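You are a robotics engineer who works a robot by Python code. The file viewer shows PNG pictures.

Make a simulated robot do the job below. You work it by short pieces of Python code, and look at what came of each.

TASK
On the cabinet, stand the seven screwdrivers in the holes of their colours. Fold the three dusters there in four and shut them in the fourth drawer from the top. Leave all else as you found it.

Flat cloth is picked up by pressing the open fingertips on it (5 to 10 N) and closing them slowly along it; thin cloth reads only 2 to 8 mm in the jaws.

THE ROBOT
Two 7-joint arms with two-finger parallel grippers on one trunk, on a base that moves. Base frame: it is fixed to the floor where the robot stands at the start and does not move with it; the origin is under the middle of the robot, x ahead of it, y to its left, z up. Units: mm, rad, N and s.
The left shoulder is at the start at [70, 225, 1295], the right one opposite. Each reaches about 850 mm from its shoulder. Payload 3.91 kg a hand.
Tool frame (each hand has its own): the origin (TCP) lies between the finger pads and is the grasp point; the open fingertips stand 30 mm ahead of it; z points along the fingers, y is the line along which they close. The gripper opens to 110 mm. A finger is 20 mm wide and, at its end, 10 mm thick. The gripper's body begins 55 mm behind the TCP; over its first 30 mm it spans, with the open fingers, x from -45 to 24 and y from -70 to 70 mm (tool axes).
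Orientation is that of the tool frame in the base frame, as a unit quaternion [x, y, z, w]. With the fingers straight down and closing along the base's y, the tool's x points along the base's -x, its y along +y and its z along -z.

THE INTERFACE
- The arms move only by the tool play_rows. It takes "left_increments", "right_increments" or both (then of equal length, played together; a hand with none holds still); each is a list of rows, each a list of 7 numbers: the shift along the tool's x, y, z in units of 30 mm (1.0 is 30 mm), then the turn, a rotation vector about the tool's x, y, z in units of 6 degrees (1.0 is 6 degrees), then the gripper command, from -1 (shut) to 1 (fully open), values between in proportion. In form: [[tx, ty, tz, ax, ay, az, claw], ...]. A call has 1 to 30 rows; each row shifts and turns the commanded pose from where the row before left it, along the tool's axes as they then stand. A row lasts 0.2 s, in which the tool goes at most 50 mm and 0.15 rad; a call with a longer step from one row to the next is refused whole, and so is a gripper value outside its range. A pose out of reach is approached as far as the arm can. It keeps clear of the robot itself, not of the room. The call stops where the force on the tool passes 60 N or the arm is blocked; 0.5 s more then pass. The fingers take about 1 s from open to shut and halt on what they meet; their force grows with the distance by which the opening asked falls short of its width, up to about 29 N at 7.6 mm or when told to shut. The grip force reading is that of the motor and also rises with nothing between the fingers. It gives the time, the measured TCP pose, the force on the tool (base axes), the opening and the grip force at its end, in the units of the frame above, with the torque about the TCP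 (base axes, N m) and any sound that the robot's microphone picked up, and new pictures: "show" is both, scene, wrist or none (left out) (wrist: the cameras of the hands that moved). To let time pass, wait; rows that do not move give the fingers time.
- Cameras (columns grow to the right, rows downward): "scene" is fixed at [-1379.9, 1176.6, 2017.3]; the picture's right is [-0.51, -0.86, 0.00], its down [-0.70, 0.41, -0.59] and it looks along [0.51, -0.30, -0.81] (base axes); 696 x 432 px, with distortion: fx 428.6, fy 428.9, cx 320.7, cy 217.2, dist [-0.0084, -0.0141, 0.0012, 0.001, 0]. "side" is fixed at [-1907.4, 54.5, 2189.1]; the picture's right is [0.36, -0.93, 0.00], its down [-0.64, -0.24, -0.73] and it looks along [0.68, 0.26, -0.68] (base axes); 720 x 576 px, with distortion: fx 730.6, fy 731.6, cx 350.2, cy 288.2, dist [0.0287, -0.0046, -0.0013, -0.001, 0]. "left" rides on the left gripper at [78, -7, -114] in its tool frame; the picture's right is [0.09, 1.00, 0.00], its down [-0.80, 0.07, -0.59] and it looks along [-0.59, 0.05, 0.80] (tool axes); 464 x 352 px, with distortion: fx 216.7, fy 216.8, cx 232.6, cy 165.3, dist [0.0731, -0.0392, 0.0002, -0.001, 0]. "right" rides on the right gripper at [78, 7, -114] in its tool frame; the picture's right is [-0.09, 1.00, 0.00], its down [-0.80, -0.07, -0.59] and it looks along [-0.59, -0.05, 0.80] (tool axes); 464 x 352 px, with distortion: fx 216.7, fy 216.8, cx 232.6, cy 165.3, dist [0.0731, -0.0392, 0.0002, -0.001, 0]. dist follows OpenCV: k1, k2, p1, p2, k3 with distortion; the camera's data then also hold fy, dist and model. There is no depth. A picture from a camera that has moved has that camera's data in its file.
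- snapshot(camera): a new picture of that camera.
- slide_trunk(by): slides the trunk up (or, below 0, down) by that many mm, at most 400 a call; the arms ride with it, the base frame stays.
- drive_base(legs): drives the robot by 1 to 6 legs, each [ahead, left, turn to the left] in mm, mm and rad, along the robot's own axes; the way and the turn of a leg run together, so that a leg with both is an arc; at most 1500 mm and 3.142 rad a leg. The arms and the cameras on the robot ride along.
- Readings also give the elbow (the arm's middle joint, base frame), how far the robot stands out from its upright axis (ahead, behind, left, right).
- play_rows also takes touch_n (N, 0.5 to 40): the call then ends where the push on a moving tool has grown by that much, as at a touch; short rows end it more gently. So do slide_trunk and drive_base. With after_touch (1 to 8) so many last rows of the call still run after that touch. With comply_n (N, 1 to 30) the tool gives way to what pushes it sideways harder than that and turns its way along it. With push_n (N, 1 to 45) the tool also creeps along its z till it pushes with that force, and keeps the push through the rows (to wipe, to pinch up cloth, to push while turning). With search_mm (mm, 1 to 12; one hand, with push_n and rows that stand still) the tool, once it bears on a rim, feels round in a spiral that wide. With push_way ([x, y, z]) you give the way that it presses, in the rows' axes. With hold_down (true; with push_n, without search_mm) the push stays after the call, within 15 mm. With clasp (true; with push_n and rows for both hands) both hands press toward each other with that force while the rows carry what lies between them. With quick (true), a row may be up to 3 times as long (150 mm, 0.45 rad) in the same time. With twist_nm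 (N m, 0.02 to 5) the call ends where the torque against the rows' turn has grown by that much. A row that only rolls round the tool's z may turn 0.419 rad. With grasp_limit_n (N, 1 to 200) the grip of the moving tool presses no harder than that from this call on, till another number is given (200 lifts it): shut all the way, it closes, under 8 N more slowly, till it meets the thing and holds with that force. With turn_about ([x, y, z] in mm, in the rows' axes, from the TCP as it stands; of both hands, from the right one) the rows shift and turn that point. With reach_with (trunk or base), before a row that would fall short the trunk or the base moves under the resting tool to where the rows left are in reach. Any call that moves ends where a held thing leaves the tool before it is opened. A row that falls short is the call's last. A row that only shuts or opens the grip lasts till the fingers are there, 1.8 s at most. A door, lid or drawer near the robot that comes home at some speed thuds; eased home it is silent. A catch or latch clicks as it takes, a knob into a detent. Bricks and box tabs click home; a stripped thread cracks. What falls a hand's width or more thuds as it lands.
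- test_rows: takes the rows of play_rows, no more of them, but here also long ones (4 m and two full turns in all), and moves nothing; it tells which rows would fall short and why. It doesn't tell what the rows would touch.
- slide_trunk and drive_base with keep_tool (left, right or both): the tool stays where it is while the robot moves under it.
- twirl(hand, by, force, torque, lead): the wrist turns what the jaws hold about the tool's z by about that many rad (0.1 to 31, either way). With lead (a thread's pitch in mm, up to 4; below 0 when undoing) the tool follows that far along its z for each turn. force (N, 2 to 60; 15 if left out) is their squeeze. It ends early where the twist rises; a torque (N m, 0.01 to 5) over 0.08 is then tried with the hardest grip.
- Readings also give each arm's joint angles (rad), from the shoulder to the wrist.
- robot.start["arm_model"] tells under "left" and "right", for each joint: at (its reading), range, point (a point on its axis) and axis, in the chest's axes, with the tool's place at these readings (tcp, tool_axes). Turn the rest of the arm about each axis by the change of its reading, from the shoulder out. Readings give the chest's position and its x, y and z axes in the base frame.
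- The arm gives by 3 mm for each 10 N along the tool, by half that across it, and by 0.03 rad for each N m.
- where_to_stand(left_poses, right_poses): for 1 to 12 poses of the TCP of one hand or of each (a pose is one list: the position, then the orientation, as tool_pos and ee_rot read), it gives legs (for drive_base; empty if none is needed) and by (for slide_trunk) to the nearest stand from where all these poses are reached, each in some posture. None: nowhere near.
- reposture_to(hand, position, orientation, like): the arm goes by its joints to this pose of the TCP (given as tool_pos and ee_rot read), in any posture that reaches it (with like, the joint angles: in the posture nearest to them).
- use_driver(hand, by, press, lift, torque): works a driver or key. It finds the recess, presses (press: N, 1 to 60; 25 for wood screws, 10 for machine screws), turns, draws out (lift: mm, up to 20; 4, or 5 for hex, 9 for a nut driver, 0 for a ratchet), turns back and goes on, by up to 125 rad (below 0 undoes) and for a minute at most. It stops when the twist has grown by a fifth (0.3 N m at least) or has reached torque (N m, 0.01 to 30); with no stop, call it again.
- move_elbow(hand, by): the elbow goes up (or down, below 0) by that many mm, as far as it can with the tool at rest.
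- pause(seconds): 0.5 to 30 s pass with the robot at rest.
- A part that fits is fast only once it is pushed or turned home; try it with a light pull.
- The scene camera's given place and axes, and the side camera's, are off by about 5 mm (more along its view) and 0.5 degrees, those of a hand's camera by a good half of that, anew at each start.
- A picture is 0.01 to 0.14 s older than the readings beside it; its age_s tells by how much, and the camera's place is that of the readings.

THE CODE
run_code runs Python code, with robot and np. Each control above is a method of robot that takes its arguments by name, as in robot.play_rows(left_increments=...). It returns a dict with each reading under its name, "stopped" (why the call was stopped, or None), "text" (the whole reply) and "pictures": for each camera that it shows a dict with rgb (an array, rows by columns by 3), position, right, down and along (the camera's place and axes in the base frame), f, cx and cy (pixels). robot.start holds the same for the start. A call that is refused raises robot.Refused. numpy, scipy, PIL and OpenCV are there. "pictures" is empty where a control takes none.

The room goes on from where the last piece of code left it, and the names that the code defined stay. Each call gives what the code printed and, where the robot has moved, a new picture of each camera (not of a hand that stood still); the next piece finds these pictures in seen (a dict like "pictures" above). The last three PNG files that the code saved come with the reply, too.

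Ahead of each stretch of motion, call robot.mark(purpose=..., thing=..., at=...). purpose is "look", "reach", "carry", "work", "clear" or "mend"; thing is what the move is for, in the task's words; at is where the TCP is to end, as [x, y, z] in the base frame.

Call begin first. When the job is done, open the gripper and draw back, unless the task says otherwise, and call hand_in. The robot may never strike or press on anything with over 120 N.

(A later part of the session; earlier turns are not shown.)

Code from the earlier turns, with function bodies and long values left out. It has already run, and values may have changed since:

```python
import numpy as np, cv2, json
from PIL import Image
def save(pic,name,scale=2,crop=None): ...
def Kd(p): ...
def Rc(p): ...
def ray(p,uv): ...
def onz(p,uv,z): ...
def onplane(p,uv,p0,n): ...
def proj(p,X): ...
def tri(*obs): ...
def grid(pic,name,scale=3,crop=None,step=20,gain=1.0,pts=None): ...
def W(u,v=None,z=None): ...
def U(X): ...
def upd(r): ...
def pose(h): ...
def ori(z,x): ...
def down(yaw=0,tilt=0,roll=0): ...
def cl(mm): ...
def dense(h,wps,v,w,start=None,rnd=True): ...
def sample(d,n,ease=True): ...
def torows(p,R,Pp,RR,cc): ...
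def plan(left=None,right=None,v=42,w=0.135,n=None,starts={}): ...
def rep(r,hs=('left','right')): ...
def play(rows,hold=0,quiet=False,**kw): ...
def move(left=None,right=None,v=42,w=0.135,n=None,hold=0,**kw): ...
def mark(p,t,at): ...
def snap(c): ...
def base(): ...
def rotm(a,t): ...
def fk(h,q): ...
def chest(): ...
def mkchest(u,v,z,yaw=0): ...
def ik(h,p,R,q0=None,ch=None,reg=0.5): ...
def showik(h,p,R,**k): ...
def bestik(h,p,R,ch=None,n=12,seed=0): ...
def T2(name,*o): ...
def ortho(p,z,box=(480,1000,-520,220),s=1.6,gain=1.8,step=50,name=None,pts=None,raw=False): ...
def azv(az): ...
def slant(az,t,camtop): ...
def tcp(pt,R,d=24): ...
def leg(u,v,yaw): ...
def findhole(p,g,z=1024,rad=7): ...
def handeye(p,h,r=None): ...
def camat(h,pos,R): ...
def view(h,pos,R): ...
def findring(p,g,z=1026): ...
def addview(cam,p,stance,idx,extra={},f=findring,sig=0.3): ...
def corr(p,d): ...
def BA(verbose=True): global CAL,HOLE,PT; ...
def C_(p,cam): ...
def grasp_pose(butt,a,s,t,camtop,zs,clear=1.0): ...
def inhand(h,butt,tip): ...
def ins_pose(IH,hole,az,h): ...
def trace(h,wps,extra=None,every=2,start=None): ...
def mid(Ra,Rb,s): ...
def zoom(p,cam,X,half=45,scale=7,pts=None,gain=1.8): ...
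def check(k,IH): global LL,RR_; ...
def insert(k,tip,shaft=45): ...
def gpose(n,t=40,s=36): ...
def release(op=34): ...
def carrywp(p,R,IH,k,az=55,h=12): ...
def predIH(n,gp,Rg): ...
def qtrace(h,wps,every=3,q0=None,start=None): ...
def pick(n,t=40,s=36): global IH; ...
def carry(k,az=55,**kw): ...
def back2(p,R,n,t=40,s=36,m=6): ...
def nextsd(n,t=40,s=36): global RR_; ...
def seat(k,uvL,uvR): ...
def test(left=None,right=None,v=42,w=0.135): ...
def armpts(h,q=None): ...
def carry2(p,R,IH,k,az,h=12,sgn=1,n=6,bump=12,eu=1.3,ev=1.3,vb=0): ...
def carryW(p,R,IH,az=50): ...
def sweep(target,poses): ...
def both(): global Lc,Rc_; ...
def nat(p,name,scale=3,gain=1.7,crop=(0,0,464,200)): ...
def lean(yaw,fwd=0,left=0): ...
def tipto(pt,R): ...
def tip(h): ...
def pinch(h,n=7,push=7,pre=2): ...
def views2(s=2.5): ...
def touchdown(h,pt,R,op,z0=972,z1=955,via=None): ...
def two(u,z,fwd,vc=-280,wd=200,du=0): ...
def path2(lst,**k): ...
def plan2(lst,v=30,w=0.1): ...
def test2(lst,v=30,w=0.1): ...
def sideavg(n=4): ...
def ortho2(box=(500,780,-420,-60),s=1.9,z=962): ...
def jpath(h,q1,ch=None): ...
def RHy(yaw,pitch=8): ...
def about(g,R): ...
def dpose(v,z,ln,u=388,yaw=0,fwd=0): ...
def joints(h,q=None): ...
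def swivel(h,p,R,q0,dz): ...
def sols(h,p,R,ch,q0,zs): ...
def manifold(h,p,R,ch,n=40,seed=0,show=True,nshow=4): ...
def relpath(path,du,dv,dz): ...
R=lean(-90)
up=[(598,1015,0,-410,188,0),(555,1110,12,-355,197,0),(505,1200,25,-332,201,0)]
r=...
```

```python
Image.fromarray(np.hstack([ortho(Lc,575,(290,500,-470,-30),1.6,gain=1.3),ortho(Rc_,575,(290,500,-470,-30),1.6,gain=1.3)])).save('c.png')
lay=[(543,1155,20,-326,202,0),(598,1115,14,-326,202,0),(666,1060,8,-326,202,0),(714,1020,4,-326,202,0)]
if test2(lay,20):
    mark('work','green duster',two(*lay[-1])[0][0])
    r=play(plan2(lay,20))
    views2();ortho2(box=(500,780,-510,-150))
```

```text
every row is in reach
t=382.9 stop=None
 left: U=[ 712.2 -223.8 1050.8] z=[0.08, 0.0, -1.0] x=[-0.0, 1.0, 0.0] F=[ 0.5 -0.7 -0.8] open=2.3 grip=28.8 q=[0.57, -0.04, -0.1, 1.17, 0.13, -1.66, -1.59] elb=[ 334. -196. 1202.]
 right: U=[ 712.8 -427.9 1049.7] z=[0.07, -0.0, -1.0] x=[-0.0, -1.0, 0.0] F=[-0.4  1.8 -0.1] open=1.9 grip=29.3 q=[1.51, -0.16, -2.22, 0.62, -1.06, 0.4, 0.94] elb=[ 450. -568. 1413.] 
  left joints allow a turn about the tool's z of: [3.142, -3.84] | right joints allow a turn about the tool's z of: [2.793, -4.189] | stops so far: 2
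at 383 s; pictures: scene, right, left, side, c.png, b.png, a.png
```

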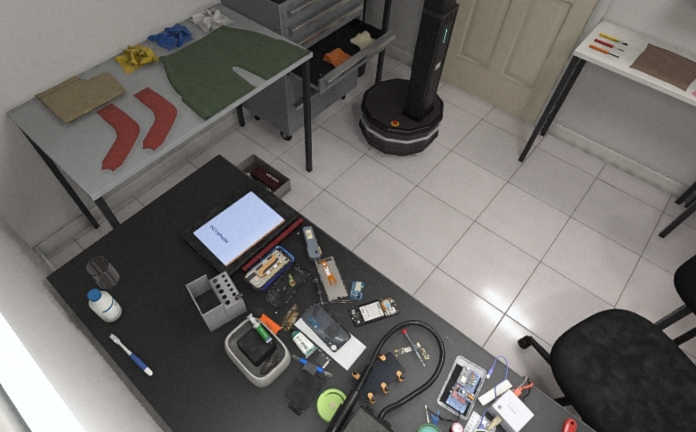

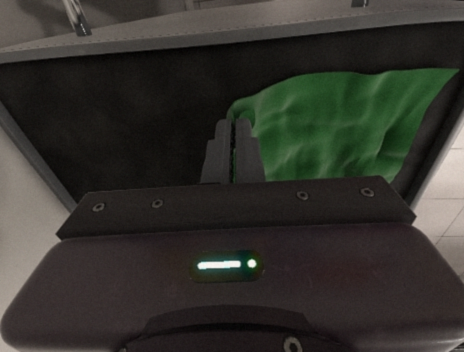

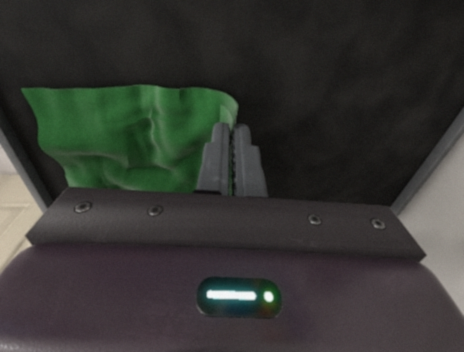

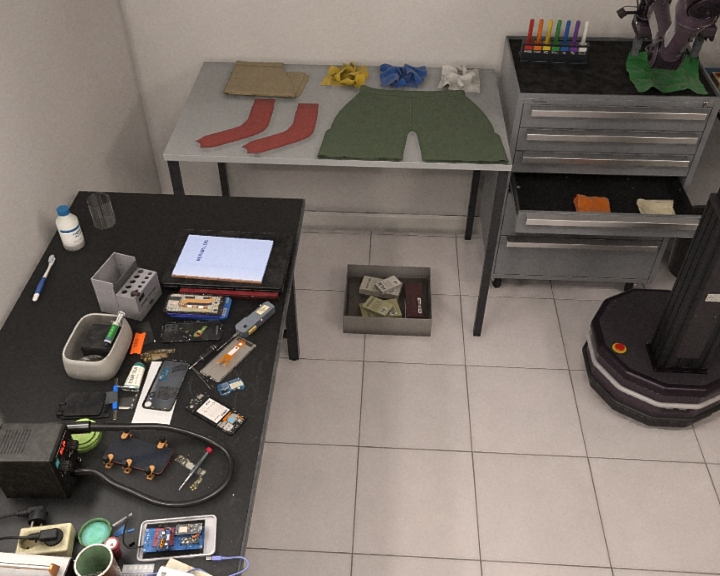

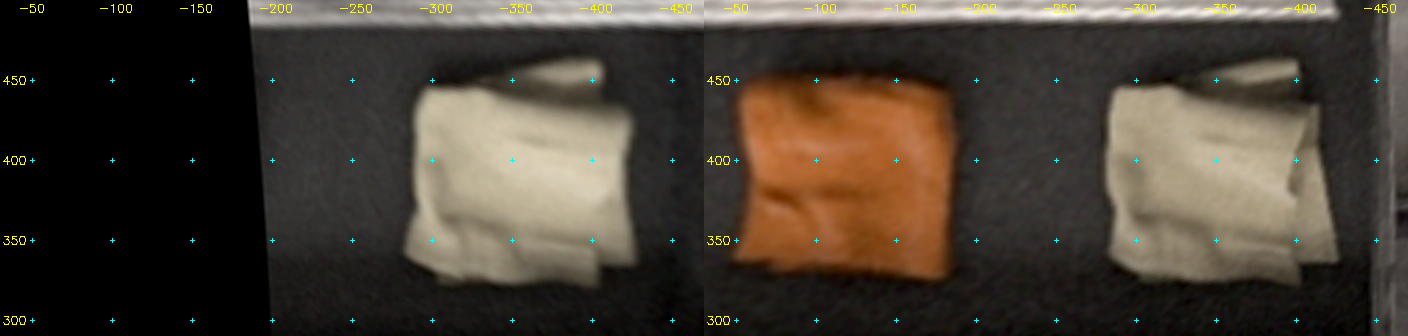

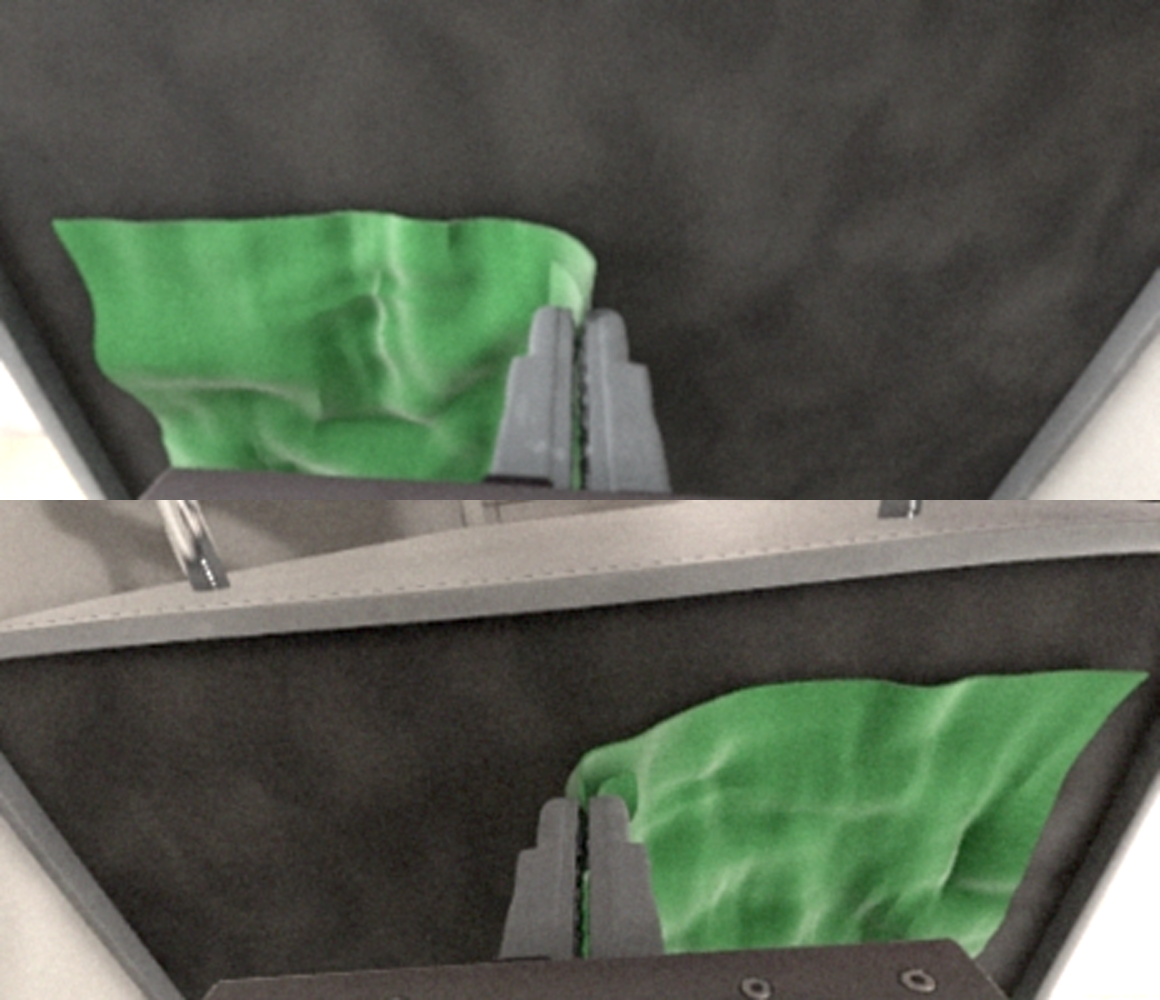

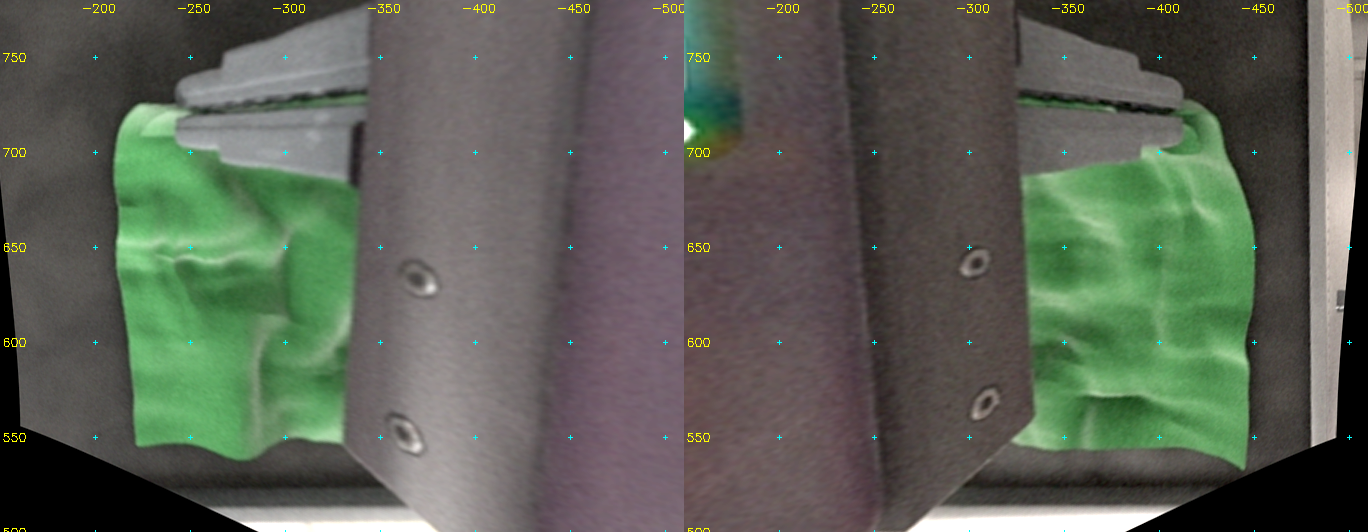

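```python
ret=[(640,1028,0,-330,202,2),(570,1008,-6,-333,200,8),(580,970,-4,-333,198,8)]
if test2(ret,16):
    mark('work','green duster',two(*ret[-1])[0][0])
    r=play(plan2(ret,16))
    views2();ortho2(box=(500,720,-510,-150));print(tip('left'),tip('right'))
```

```text
every row is in reach
t=386.2 stop=None
 left: U=[ 586.  -234.9 1001.8] z=[-0.07, 0.0, -1.0] x=[-0.0, 1.0, 0.0] F=[1.9 0.4 6.3] open=2.3 grip=29.5 q=[0.22, -0.0, -0.18, 1.51, 0.19, -1.8, -1.58] elb=[ 241. -188. 1156.]
 right: U=[ 575.9 -433.5 1000.6] z=[-0.07, 0.0, -1.0] x=[0.01, -1.0, -0.0] F=[-0.7  1.2  0.8] open=1.9 grip=29.1 q=[1.48, 0.1, -2.08, 1.22, -1.08, 0.14, 1.16] elb=[ 455. -645. 1406.] 
  left joints allow a turn about the tool's z of: [2.094, -1.047] | right joints allow a turn about the tool's z of: [2.094, -4.538] | stops so far: 2
[ 583.9 -234.8  971.9] [ 573.7 -433.5  970.7]
at 386 s; pictures: scene, right, left, side, b.png, a.png
```

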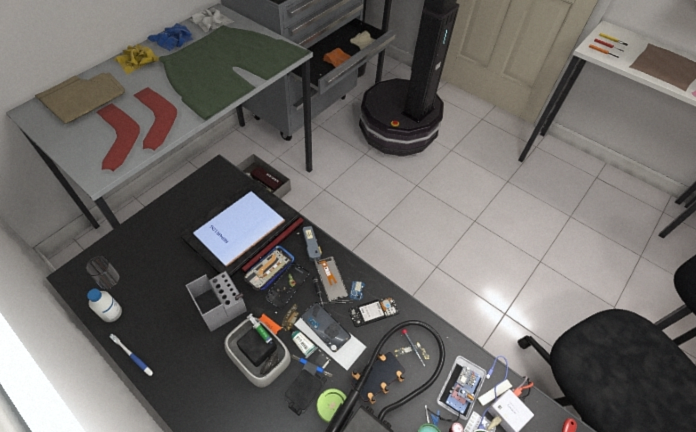

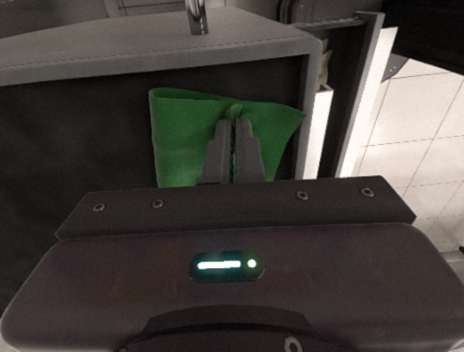

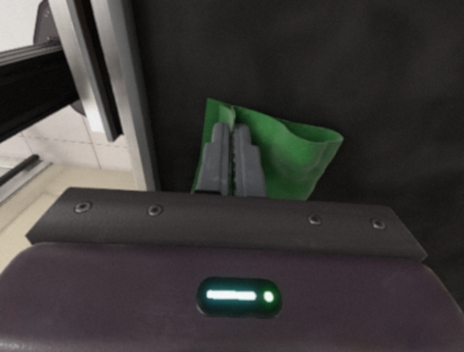

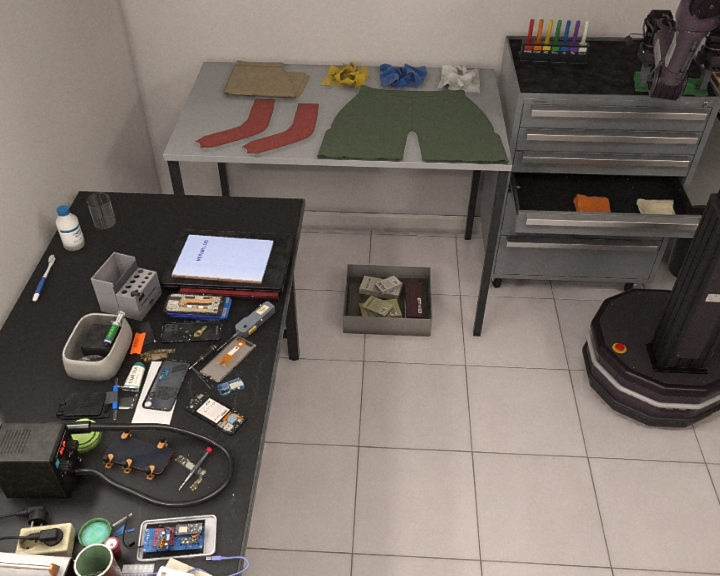

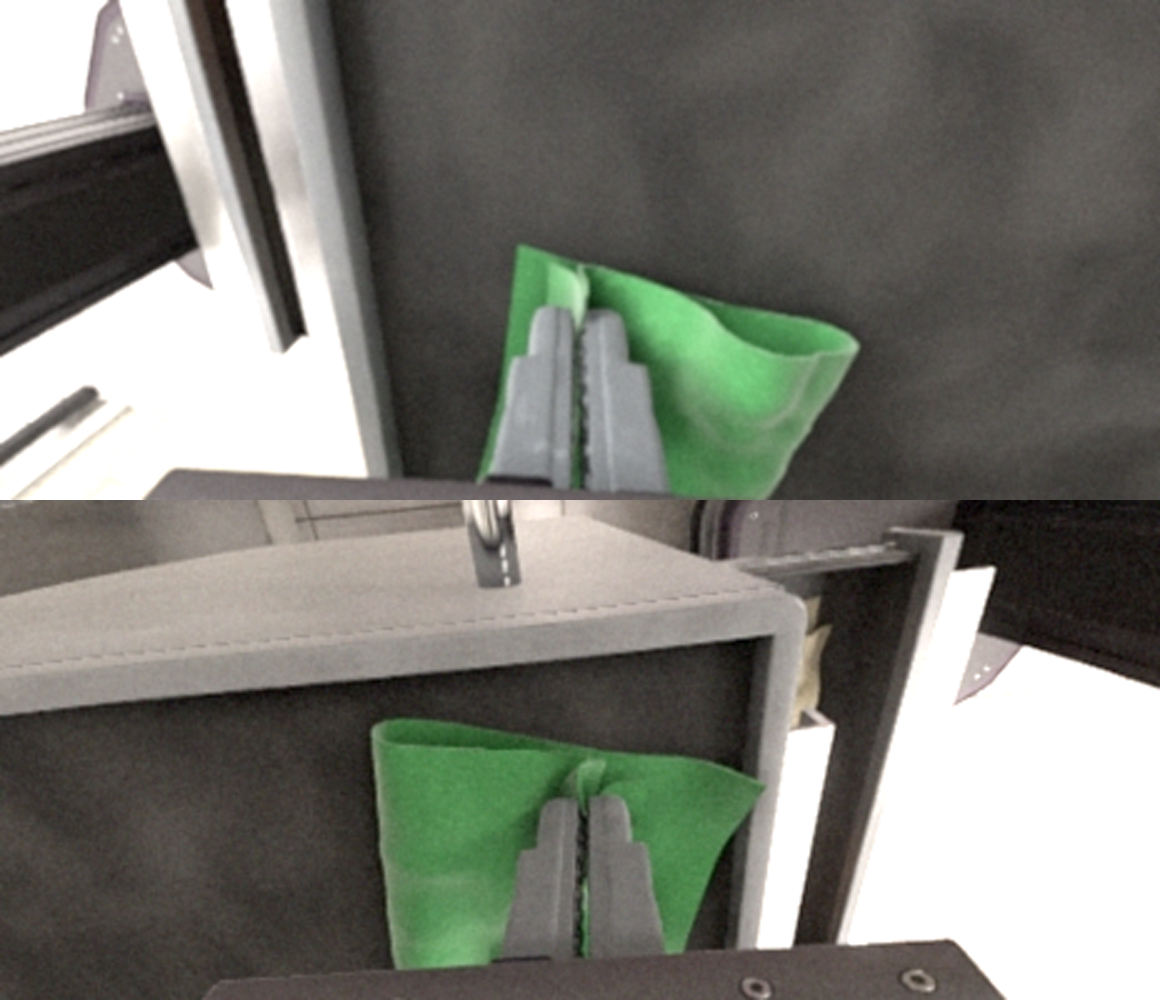

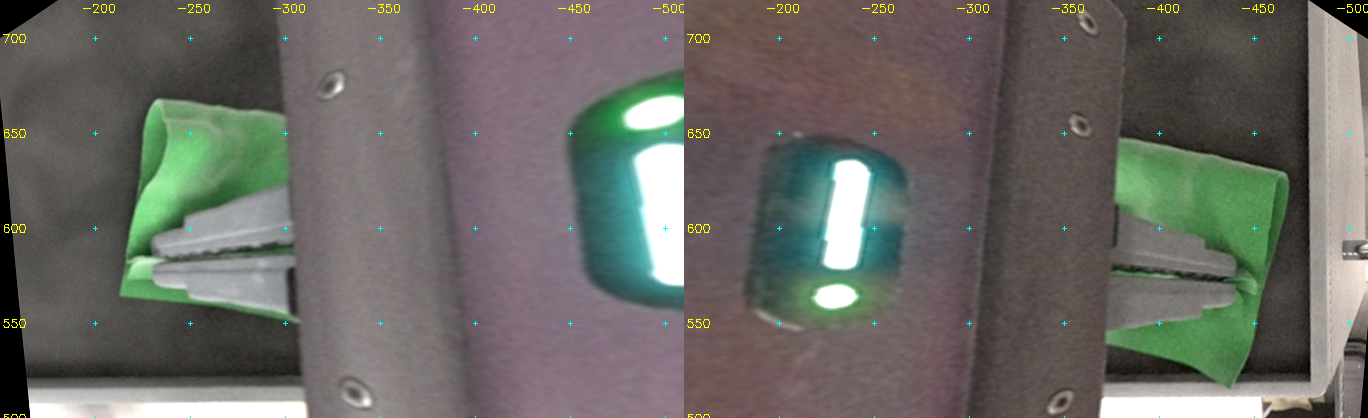

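```python
Rl,Rr2=lean(-100,-2),lean(80,-2)
L=[(tipto((598,-236,1005),lean(-95,-2)),lean(-95,-2),-1),(tipto((612,-238,998),Rl),Rl,-1),(tipto((605,-236,972),Rl),Rl,-1)]
Rw=[(tipto((574,-432,990),lean(85,-2)),lean(85,-2),-1),(tipto((570,-431,986),Rr2),Rr2,-1),(tipto((568,-431,972),Rr2),Rr2,-1)]
if 'every' in test(left=L,right=Rw,v=10)['text']:
    mark('work','green duster',L[-1][0])
    r=move(left=L,right=Rw,v=10,hold=2)
    views2();ortho2(box=(500,720,-510,-150));print(tip('left'),tip('right'))
```

```text
9 every row is in reach
t=389.4 stop=None
 left: U=[ 606.5 -235.3 1000.6] z=[-0.04, -0.01, -1.0] x=[0.17, 0.98, -0.01] F=[ 1.2 -1.3  1.6] open=2.3 grip=29.2 q=[0.26, -0.03, -0.13, 1.46, 0.09, -1.75, -1.7] elb=[ 252. -194. 1160.]
 right: U=[ 571.4 -429.8 1001.9] z=[-0.03, 0.0, -1.0] x=[-0.17, -0.98, 0.0] F=[-0.   0.2  1.1] open=1.9 grip=28.6 q=[1.45, 0.13, -2.02, 1.28, -1.1, 0.05, 1.35] elb=[ 454. -654. 1400.] 
  left joints allow a turn about the tool's z of: [2.443, -1.396] | right joints allow a turn about the tool's z of: [1.92, -4.712] | stops so far: 2
[ 605.4 -235.6  970.6] [ 570.4 -429.8  971.9]
at 389 s; pictures: scene, right, left, side, b.png, a.png
```

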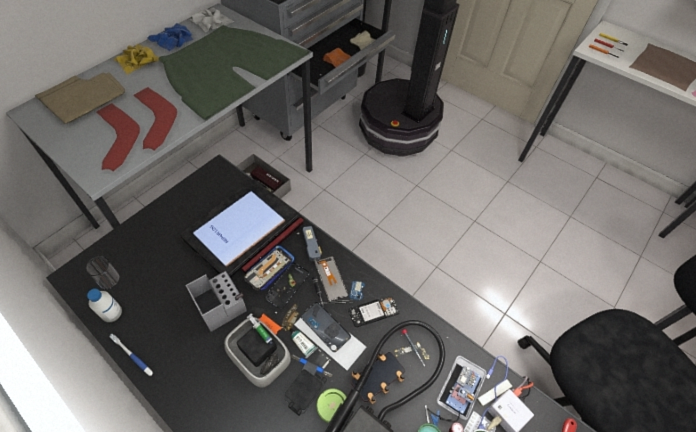

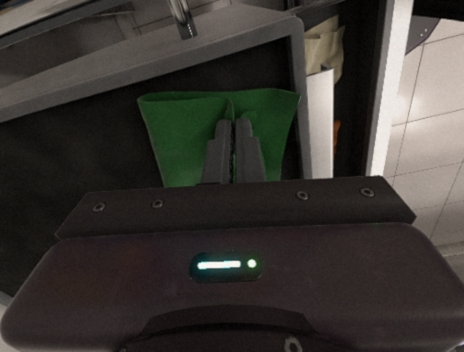

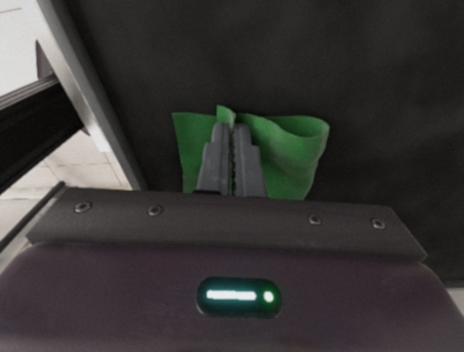

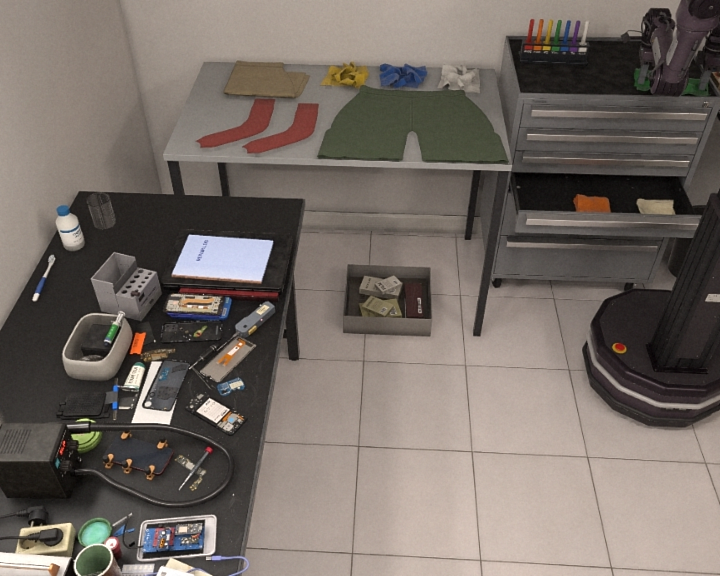

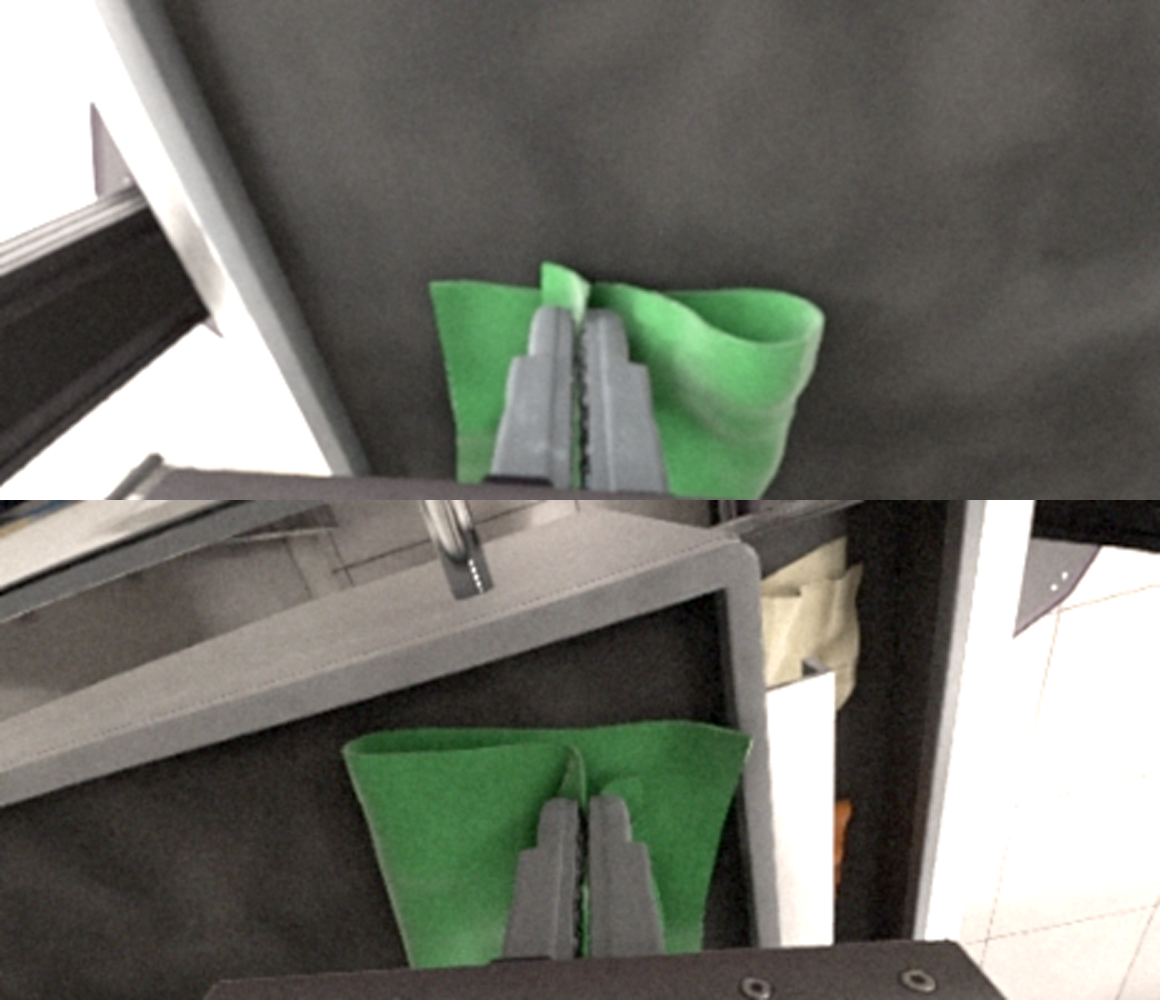

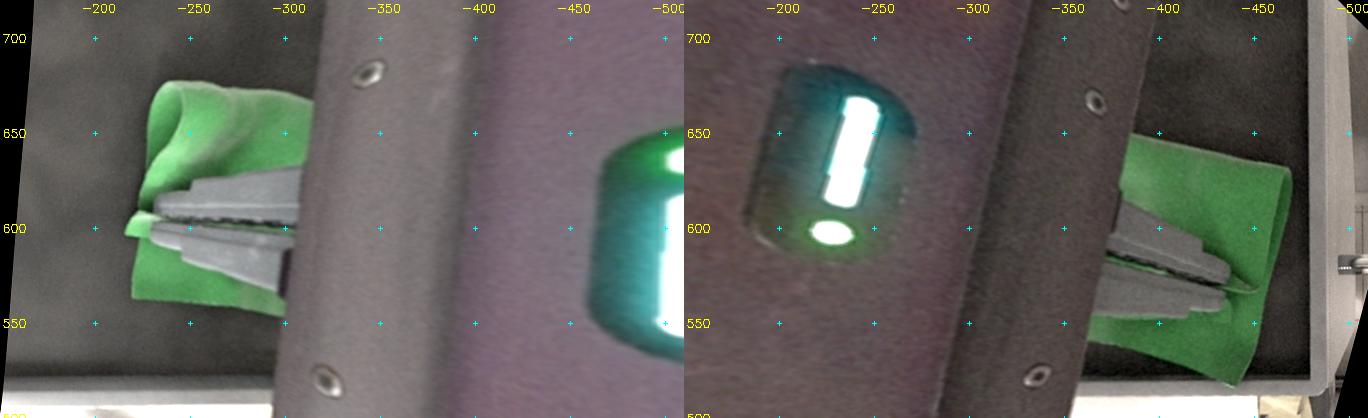

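```python
Rl,Rr2=lean(-100,-2),lean(80,-2)
mark('clear','green duster',tipto((592,-234,1010),Rl))
r=move(left=[(tipto((602,-235.5,966),Rl),Rl,cl(10)),(tipto((591,-233.5,965),Rl),Rl,cl(36))],right=[(tipto((567,-431,966),Rr2),Rr2,cl(10)),(tipto((558,-429.5,965),Rr2),Rr2,cl(34))],v=4,hold=2)
views2();ortho2(box=(500,720,-510,-150));print(tip('left'),tip('right'))
```

```text
t=391.2 stop=None
 left: U=[ 592.  -233.8  994.8] z=[-0.04, 0.01, -1.0] x=[0.17, 0.98, -0.0] F=[ 2.1 -0.7 -0.6] open=35.7 grip=0.2 q=[0.21, -0.01, -0.15, 1.5, 0.09, -1.74, -1.69] elb=[ 238. -190. 1156.]
 right: U=[ 559.4 -429.1  994.5] z=[-0.03, -0.01, -1.0] x=[-0.17, -0.98, 0.01] F=[ 1.7 -0.1  2.4] open=33.8 grip=0.1 q=[1.45, 0.13, -2.04, 1.31, -1.08, 0.03, 1.38] elb=[ 454. -653. 1399.] 
  left joints allow a turn about the tool's z of: [2.269, -1.396] | right joints allow a turn about the tool's z of: [1.92, -4.712] | stops so far: 2
[ 590.9 -233.6  964.8] [ 558.4 -429.3  964.5]
at 391 s; pictures: scene, right, left, side, b.png, a.png
```

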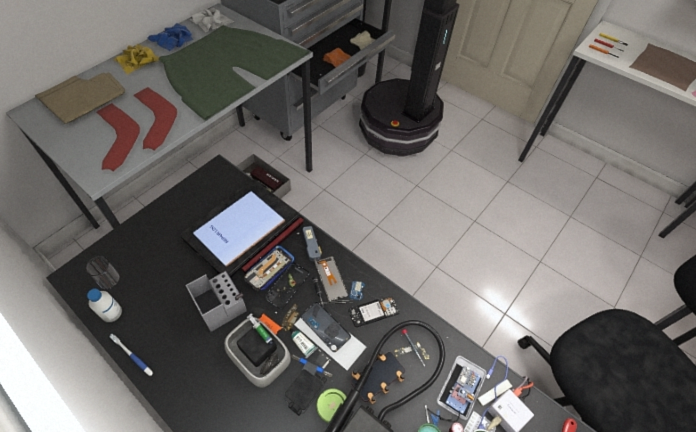

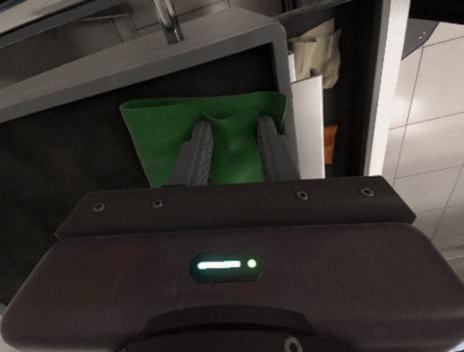

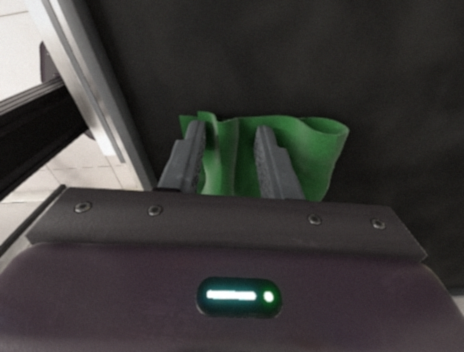

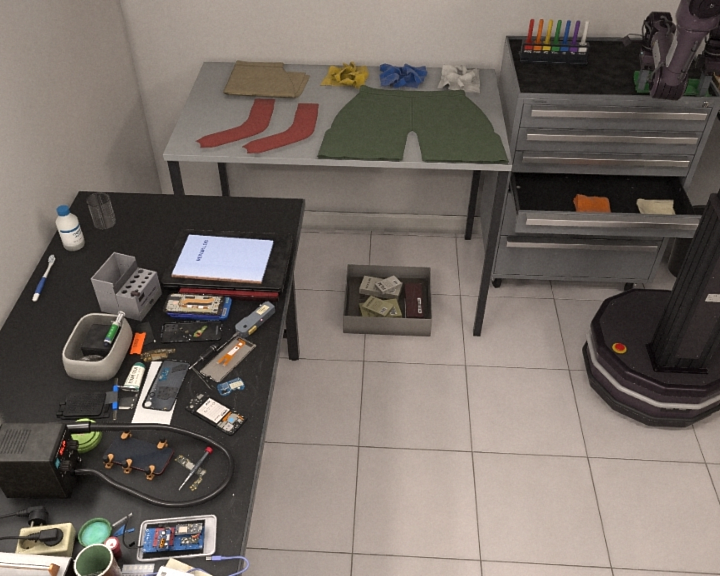

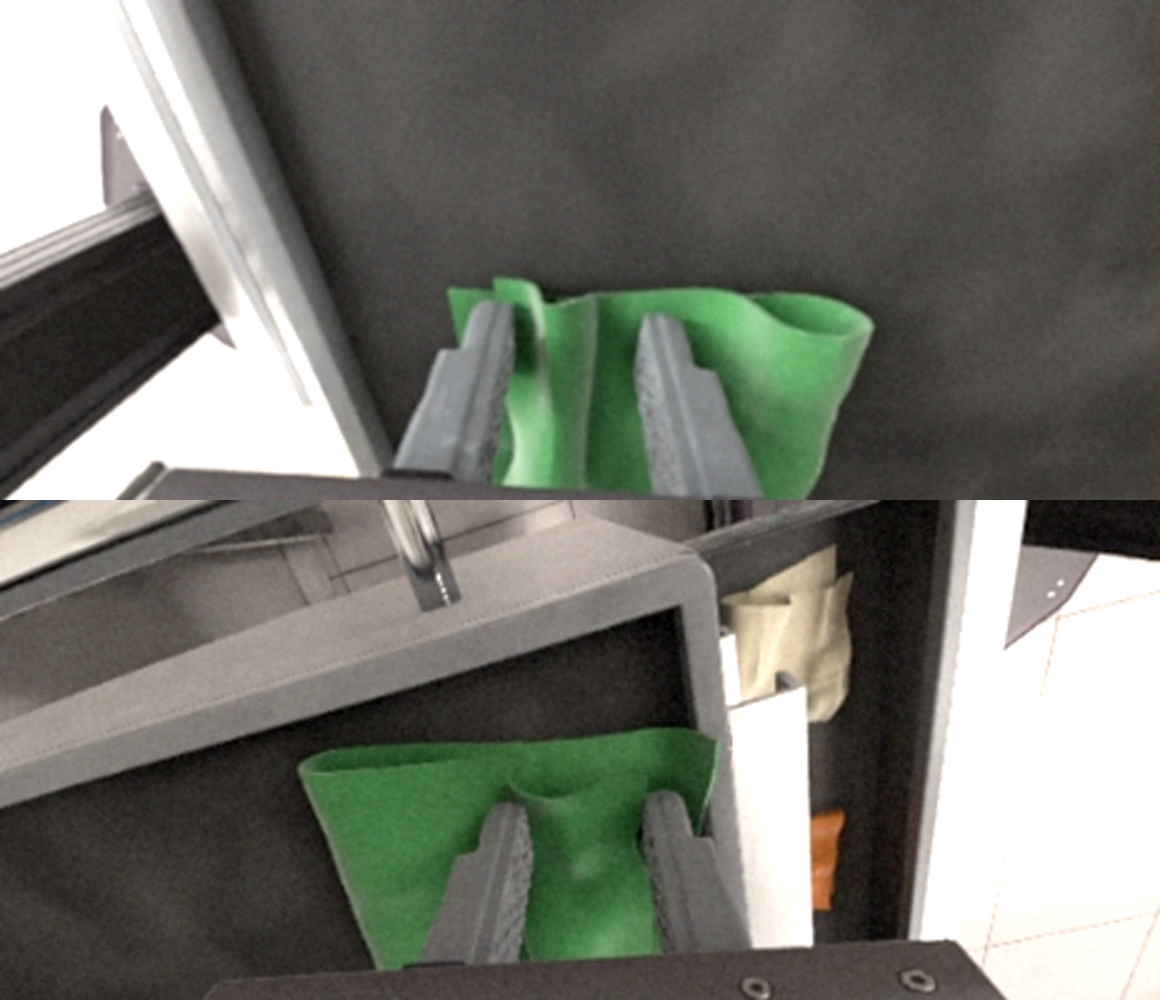

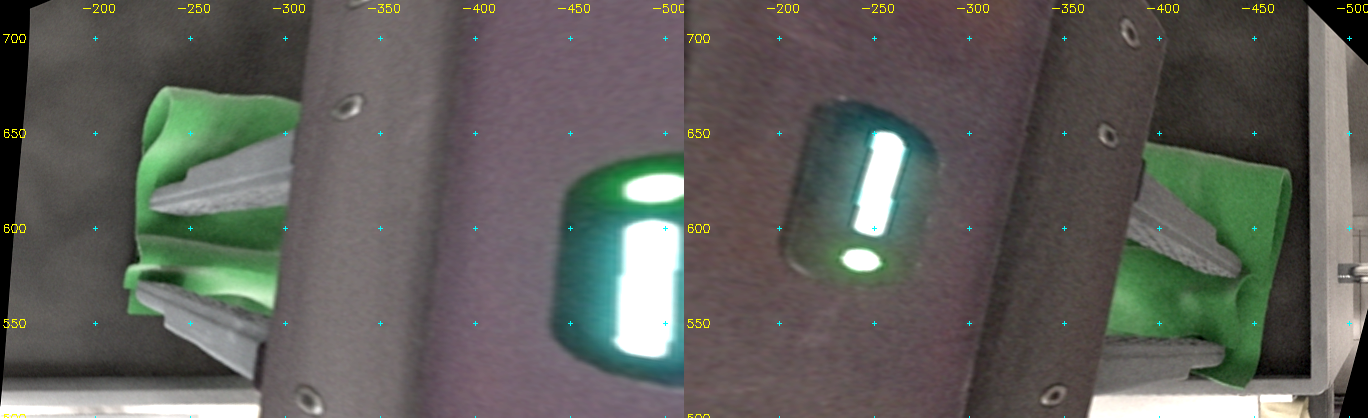

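```python
Rl=lean(-100,-2)
def lp(du,dv,f1=12,f2=20):
    P=lambda u,v,z,R,c=cl(52):(tipto((u-du,v-dv,z),R),R,c)
    return [P(591+du,-234+dv,1000,Rl),P(595,-290,1020,lean(-55,f1)),P(596,-340,1010,lean(-9,f1)),P(596,-340,975,lean(-9,2)),P(596,-340,956,lean(-9,0)),P(596,-340,990,lean(-9,f2*.3)),P(596,-340,1090,lean(-9,f2))]
for du,dv,f1,f2 in [(0,0,12,20),(0,0,16,28),(-30,0,10,20),(-30,0,10,25),(-60,0,8,15),(-60,0,8,22),(-80,-20,5,15)]:
    print(du,dv,f1,f2,end=': ');r=test(left=lp(du,dv,f1,f2),v=25)
```

```text
0 0 12 20: 22 left hand would fall short: row 13, 14, 16, 17, 18, 19, 20, 21, 22 (row 13: the arm would meet the robot's body; short by 4.0 mm and 0.052 rad; the last pose is in reach with the trunk moved by -150.0 mm; with reach_with the robot looks for a place from which the rows are in reach)
0 0 16 28: 23 left hand would fall short: row 14, 20, 21, 22, 23 (row 14: the arm would meet the other arm; short by 7.0 mm and 0.122 rad; the last pose is in reach with the trunk moved by -150.0 mm; with reach_with the robot looks for a place from which the rows are in reach)
-30 0 10 20: 22 left hand would fall short: row 14, 15, 16, 18, 19, 20, 21, 22 (row 14: the arm would meet the robot's body; short by 9.0 mm and 0.14 rad; the last pose is in reach with the trunk moved by -150.0 mm; with reach_with the robot looks for a place from which the rows are in reach)
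-30 0 10 25: 22 left hand would fall short: row 14, 15, 16, 21, 22 (row 14: the arm would meet the robot's body; short by 8.0 mm and 0.122 rad; the last pose is in reach with the trunk moved by -150.0 mm; with reach_with the robot looks for a place from which the rows are in reach)
-60 0 8 15: 22 left hand would fall short: row 13, 14, 19, 20, 21, 22 (row 13: the arm would meet the robot's body; short by 4.0 mm and 0.052 rad; another posture of the arm reaches the last pose; with reach_with the robot looks for a place from which the rows are in reach)
-60 0 8 22: 22 left hand would fall short: row 13, 14 (row 13: the arm would meet the robot's body; short by 3.0 mm and 0.052 rad; another posture of the arm reaches the last pose; with reach_with the robot looks for a place from which the rows are in reach)
-80 -20 5 15: 22 left hand would fall short: row 19, 20, 21, 22 (row 19: the arm would meet the other arm; short by 8.0 mm and 0.017 rad; another posture of the arm reaches the last pose; with reach_with the robot looks for a place from which the rows are in reach)
at 391 s; pictures: scene, side
```

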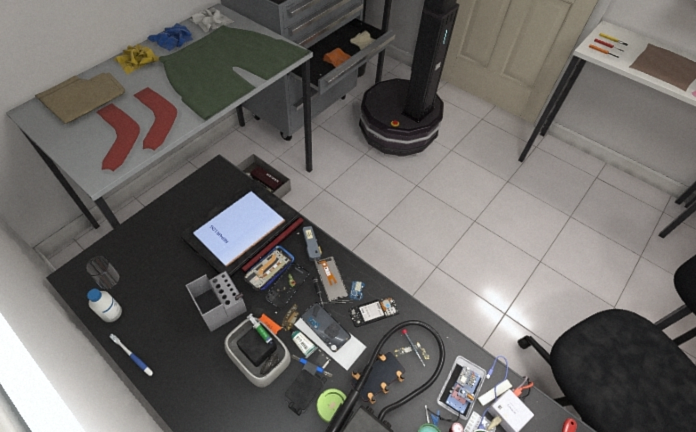

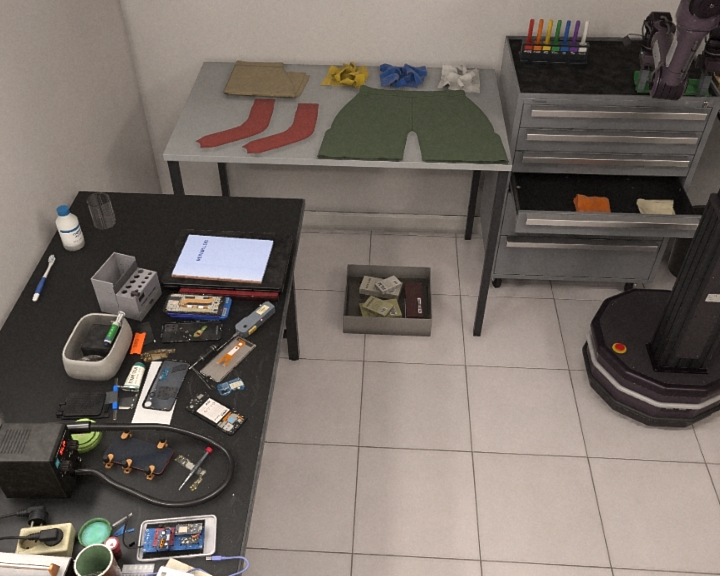

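```python
Rl,Rr2=lean(-100,-2),lean(80,-2)
SWL=[(150,748,30),(186,738,33),(190,695,35),(144,668,35),(88,642,35),(54,606,34),(23,589,31),(-6,584,28)]
Lpark=[(tipto((591,-234,1000),Rl),Rl,cl(36)),(tipto((585,-170,1110),lean(-95,14)),lean(-95,14),cl(36)),(tipto((575,-130,1250),lean(-90,38)),lean(-90,38),cl(36))]
Rw=[(tipto((558,-429,1000),Rr2),Rr2,cl(38)),(tipto((578,-395,1048),lean(42)),lean(42),cl(48)),(tipto((595,-340,1035),lean(-9)),lean(-9),cl(52))]
r=test(left=Lpark,right=Rw,v=30)
for du,dv,dz in [(-208,400,-330),(-208,440,-330),(-208,360,-330),(-208,400,-360)]:
    print(du,dv,dz,end=': ');r=test(left=Lpark,right=Rw+[(tipto((595,-340,1090),lean(-4)),lean(-4),-1)]+relpath(SWL,du,dv,dz),v=40)
```

```text
14 every row is in reach
-208 400 -330: 27 every row is in reach
-208 440 -330: 27 every row is in reach
-208 360 -330: 27 every row is in reach
-208 400 -360: 27 every row is in reach
at 391 s; pictures: scene, side
```

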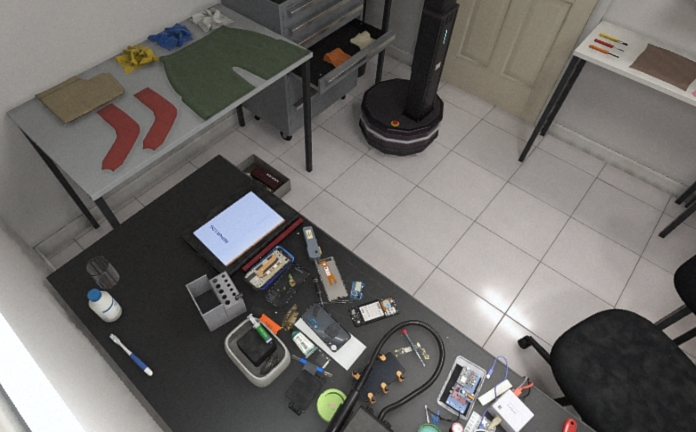

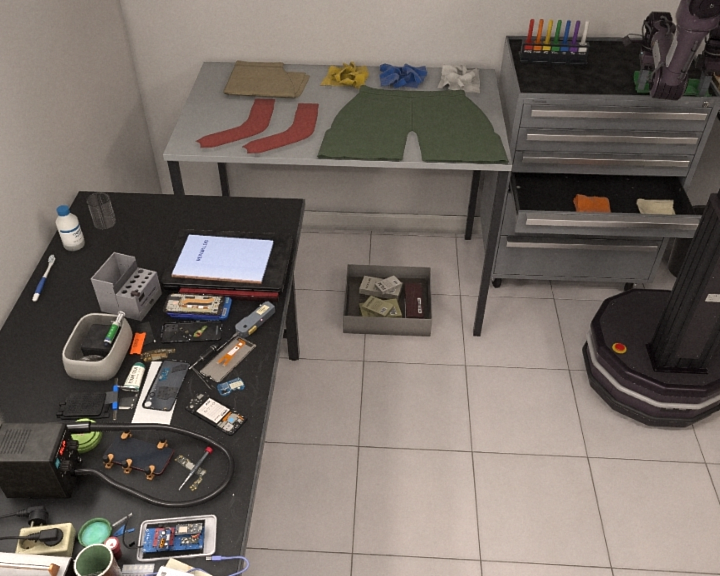

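```python
mark('reach','green duster',Rw[-1][0])
r=move(left=Lpark,right=Rw,v=30)
views2();ortho(Rc_,964,(500,720,-500,-180),3,gain=2.2,name='a.png',step=20);
```

```text
t=395.3 stop=None
 left: U=[ 556.  -129.2 1273.1] z=[0.61, -0.0, -0.79] x=[-0.0, 1.0, -0.0] F=[ 0.1  1.3 -2.1] open=35.7 grip=0.1 q=[0.12, -0.03, 0.14, 2.4, 0.18, -1.85, -1.88] elb=[ 211. -190. 1148.]
 right: U=[ 595.2 -340.7 1065.9] z=[-0.0, 0.0, -1.0] x=[-0.99, 0.16, 0.0] F=[-0.3  0.3  0.3] open=50.9 grip=0.1 q=[1.43, -0.1, -1.77, 0.99, -1.34, -0.01, 2.83] elb=[ 450. -582. 1399.] 
  left joints allow a turn about the tool's z of: [1.047, -1.222] | right joints allow a turn about the tool's z of: [0.175, -6.283] | stops so far: 2
at 395 s; pictures: scene, right, left, side, b.png, a.png
```

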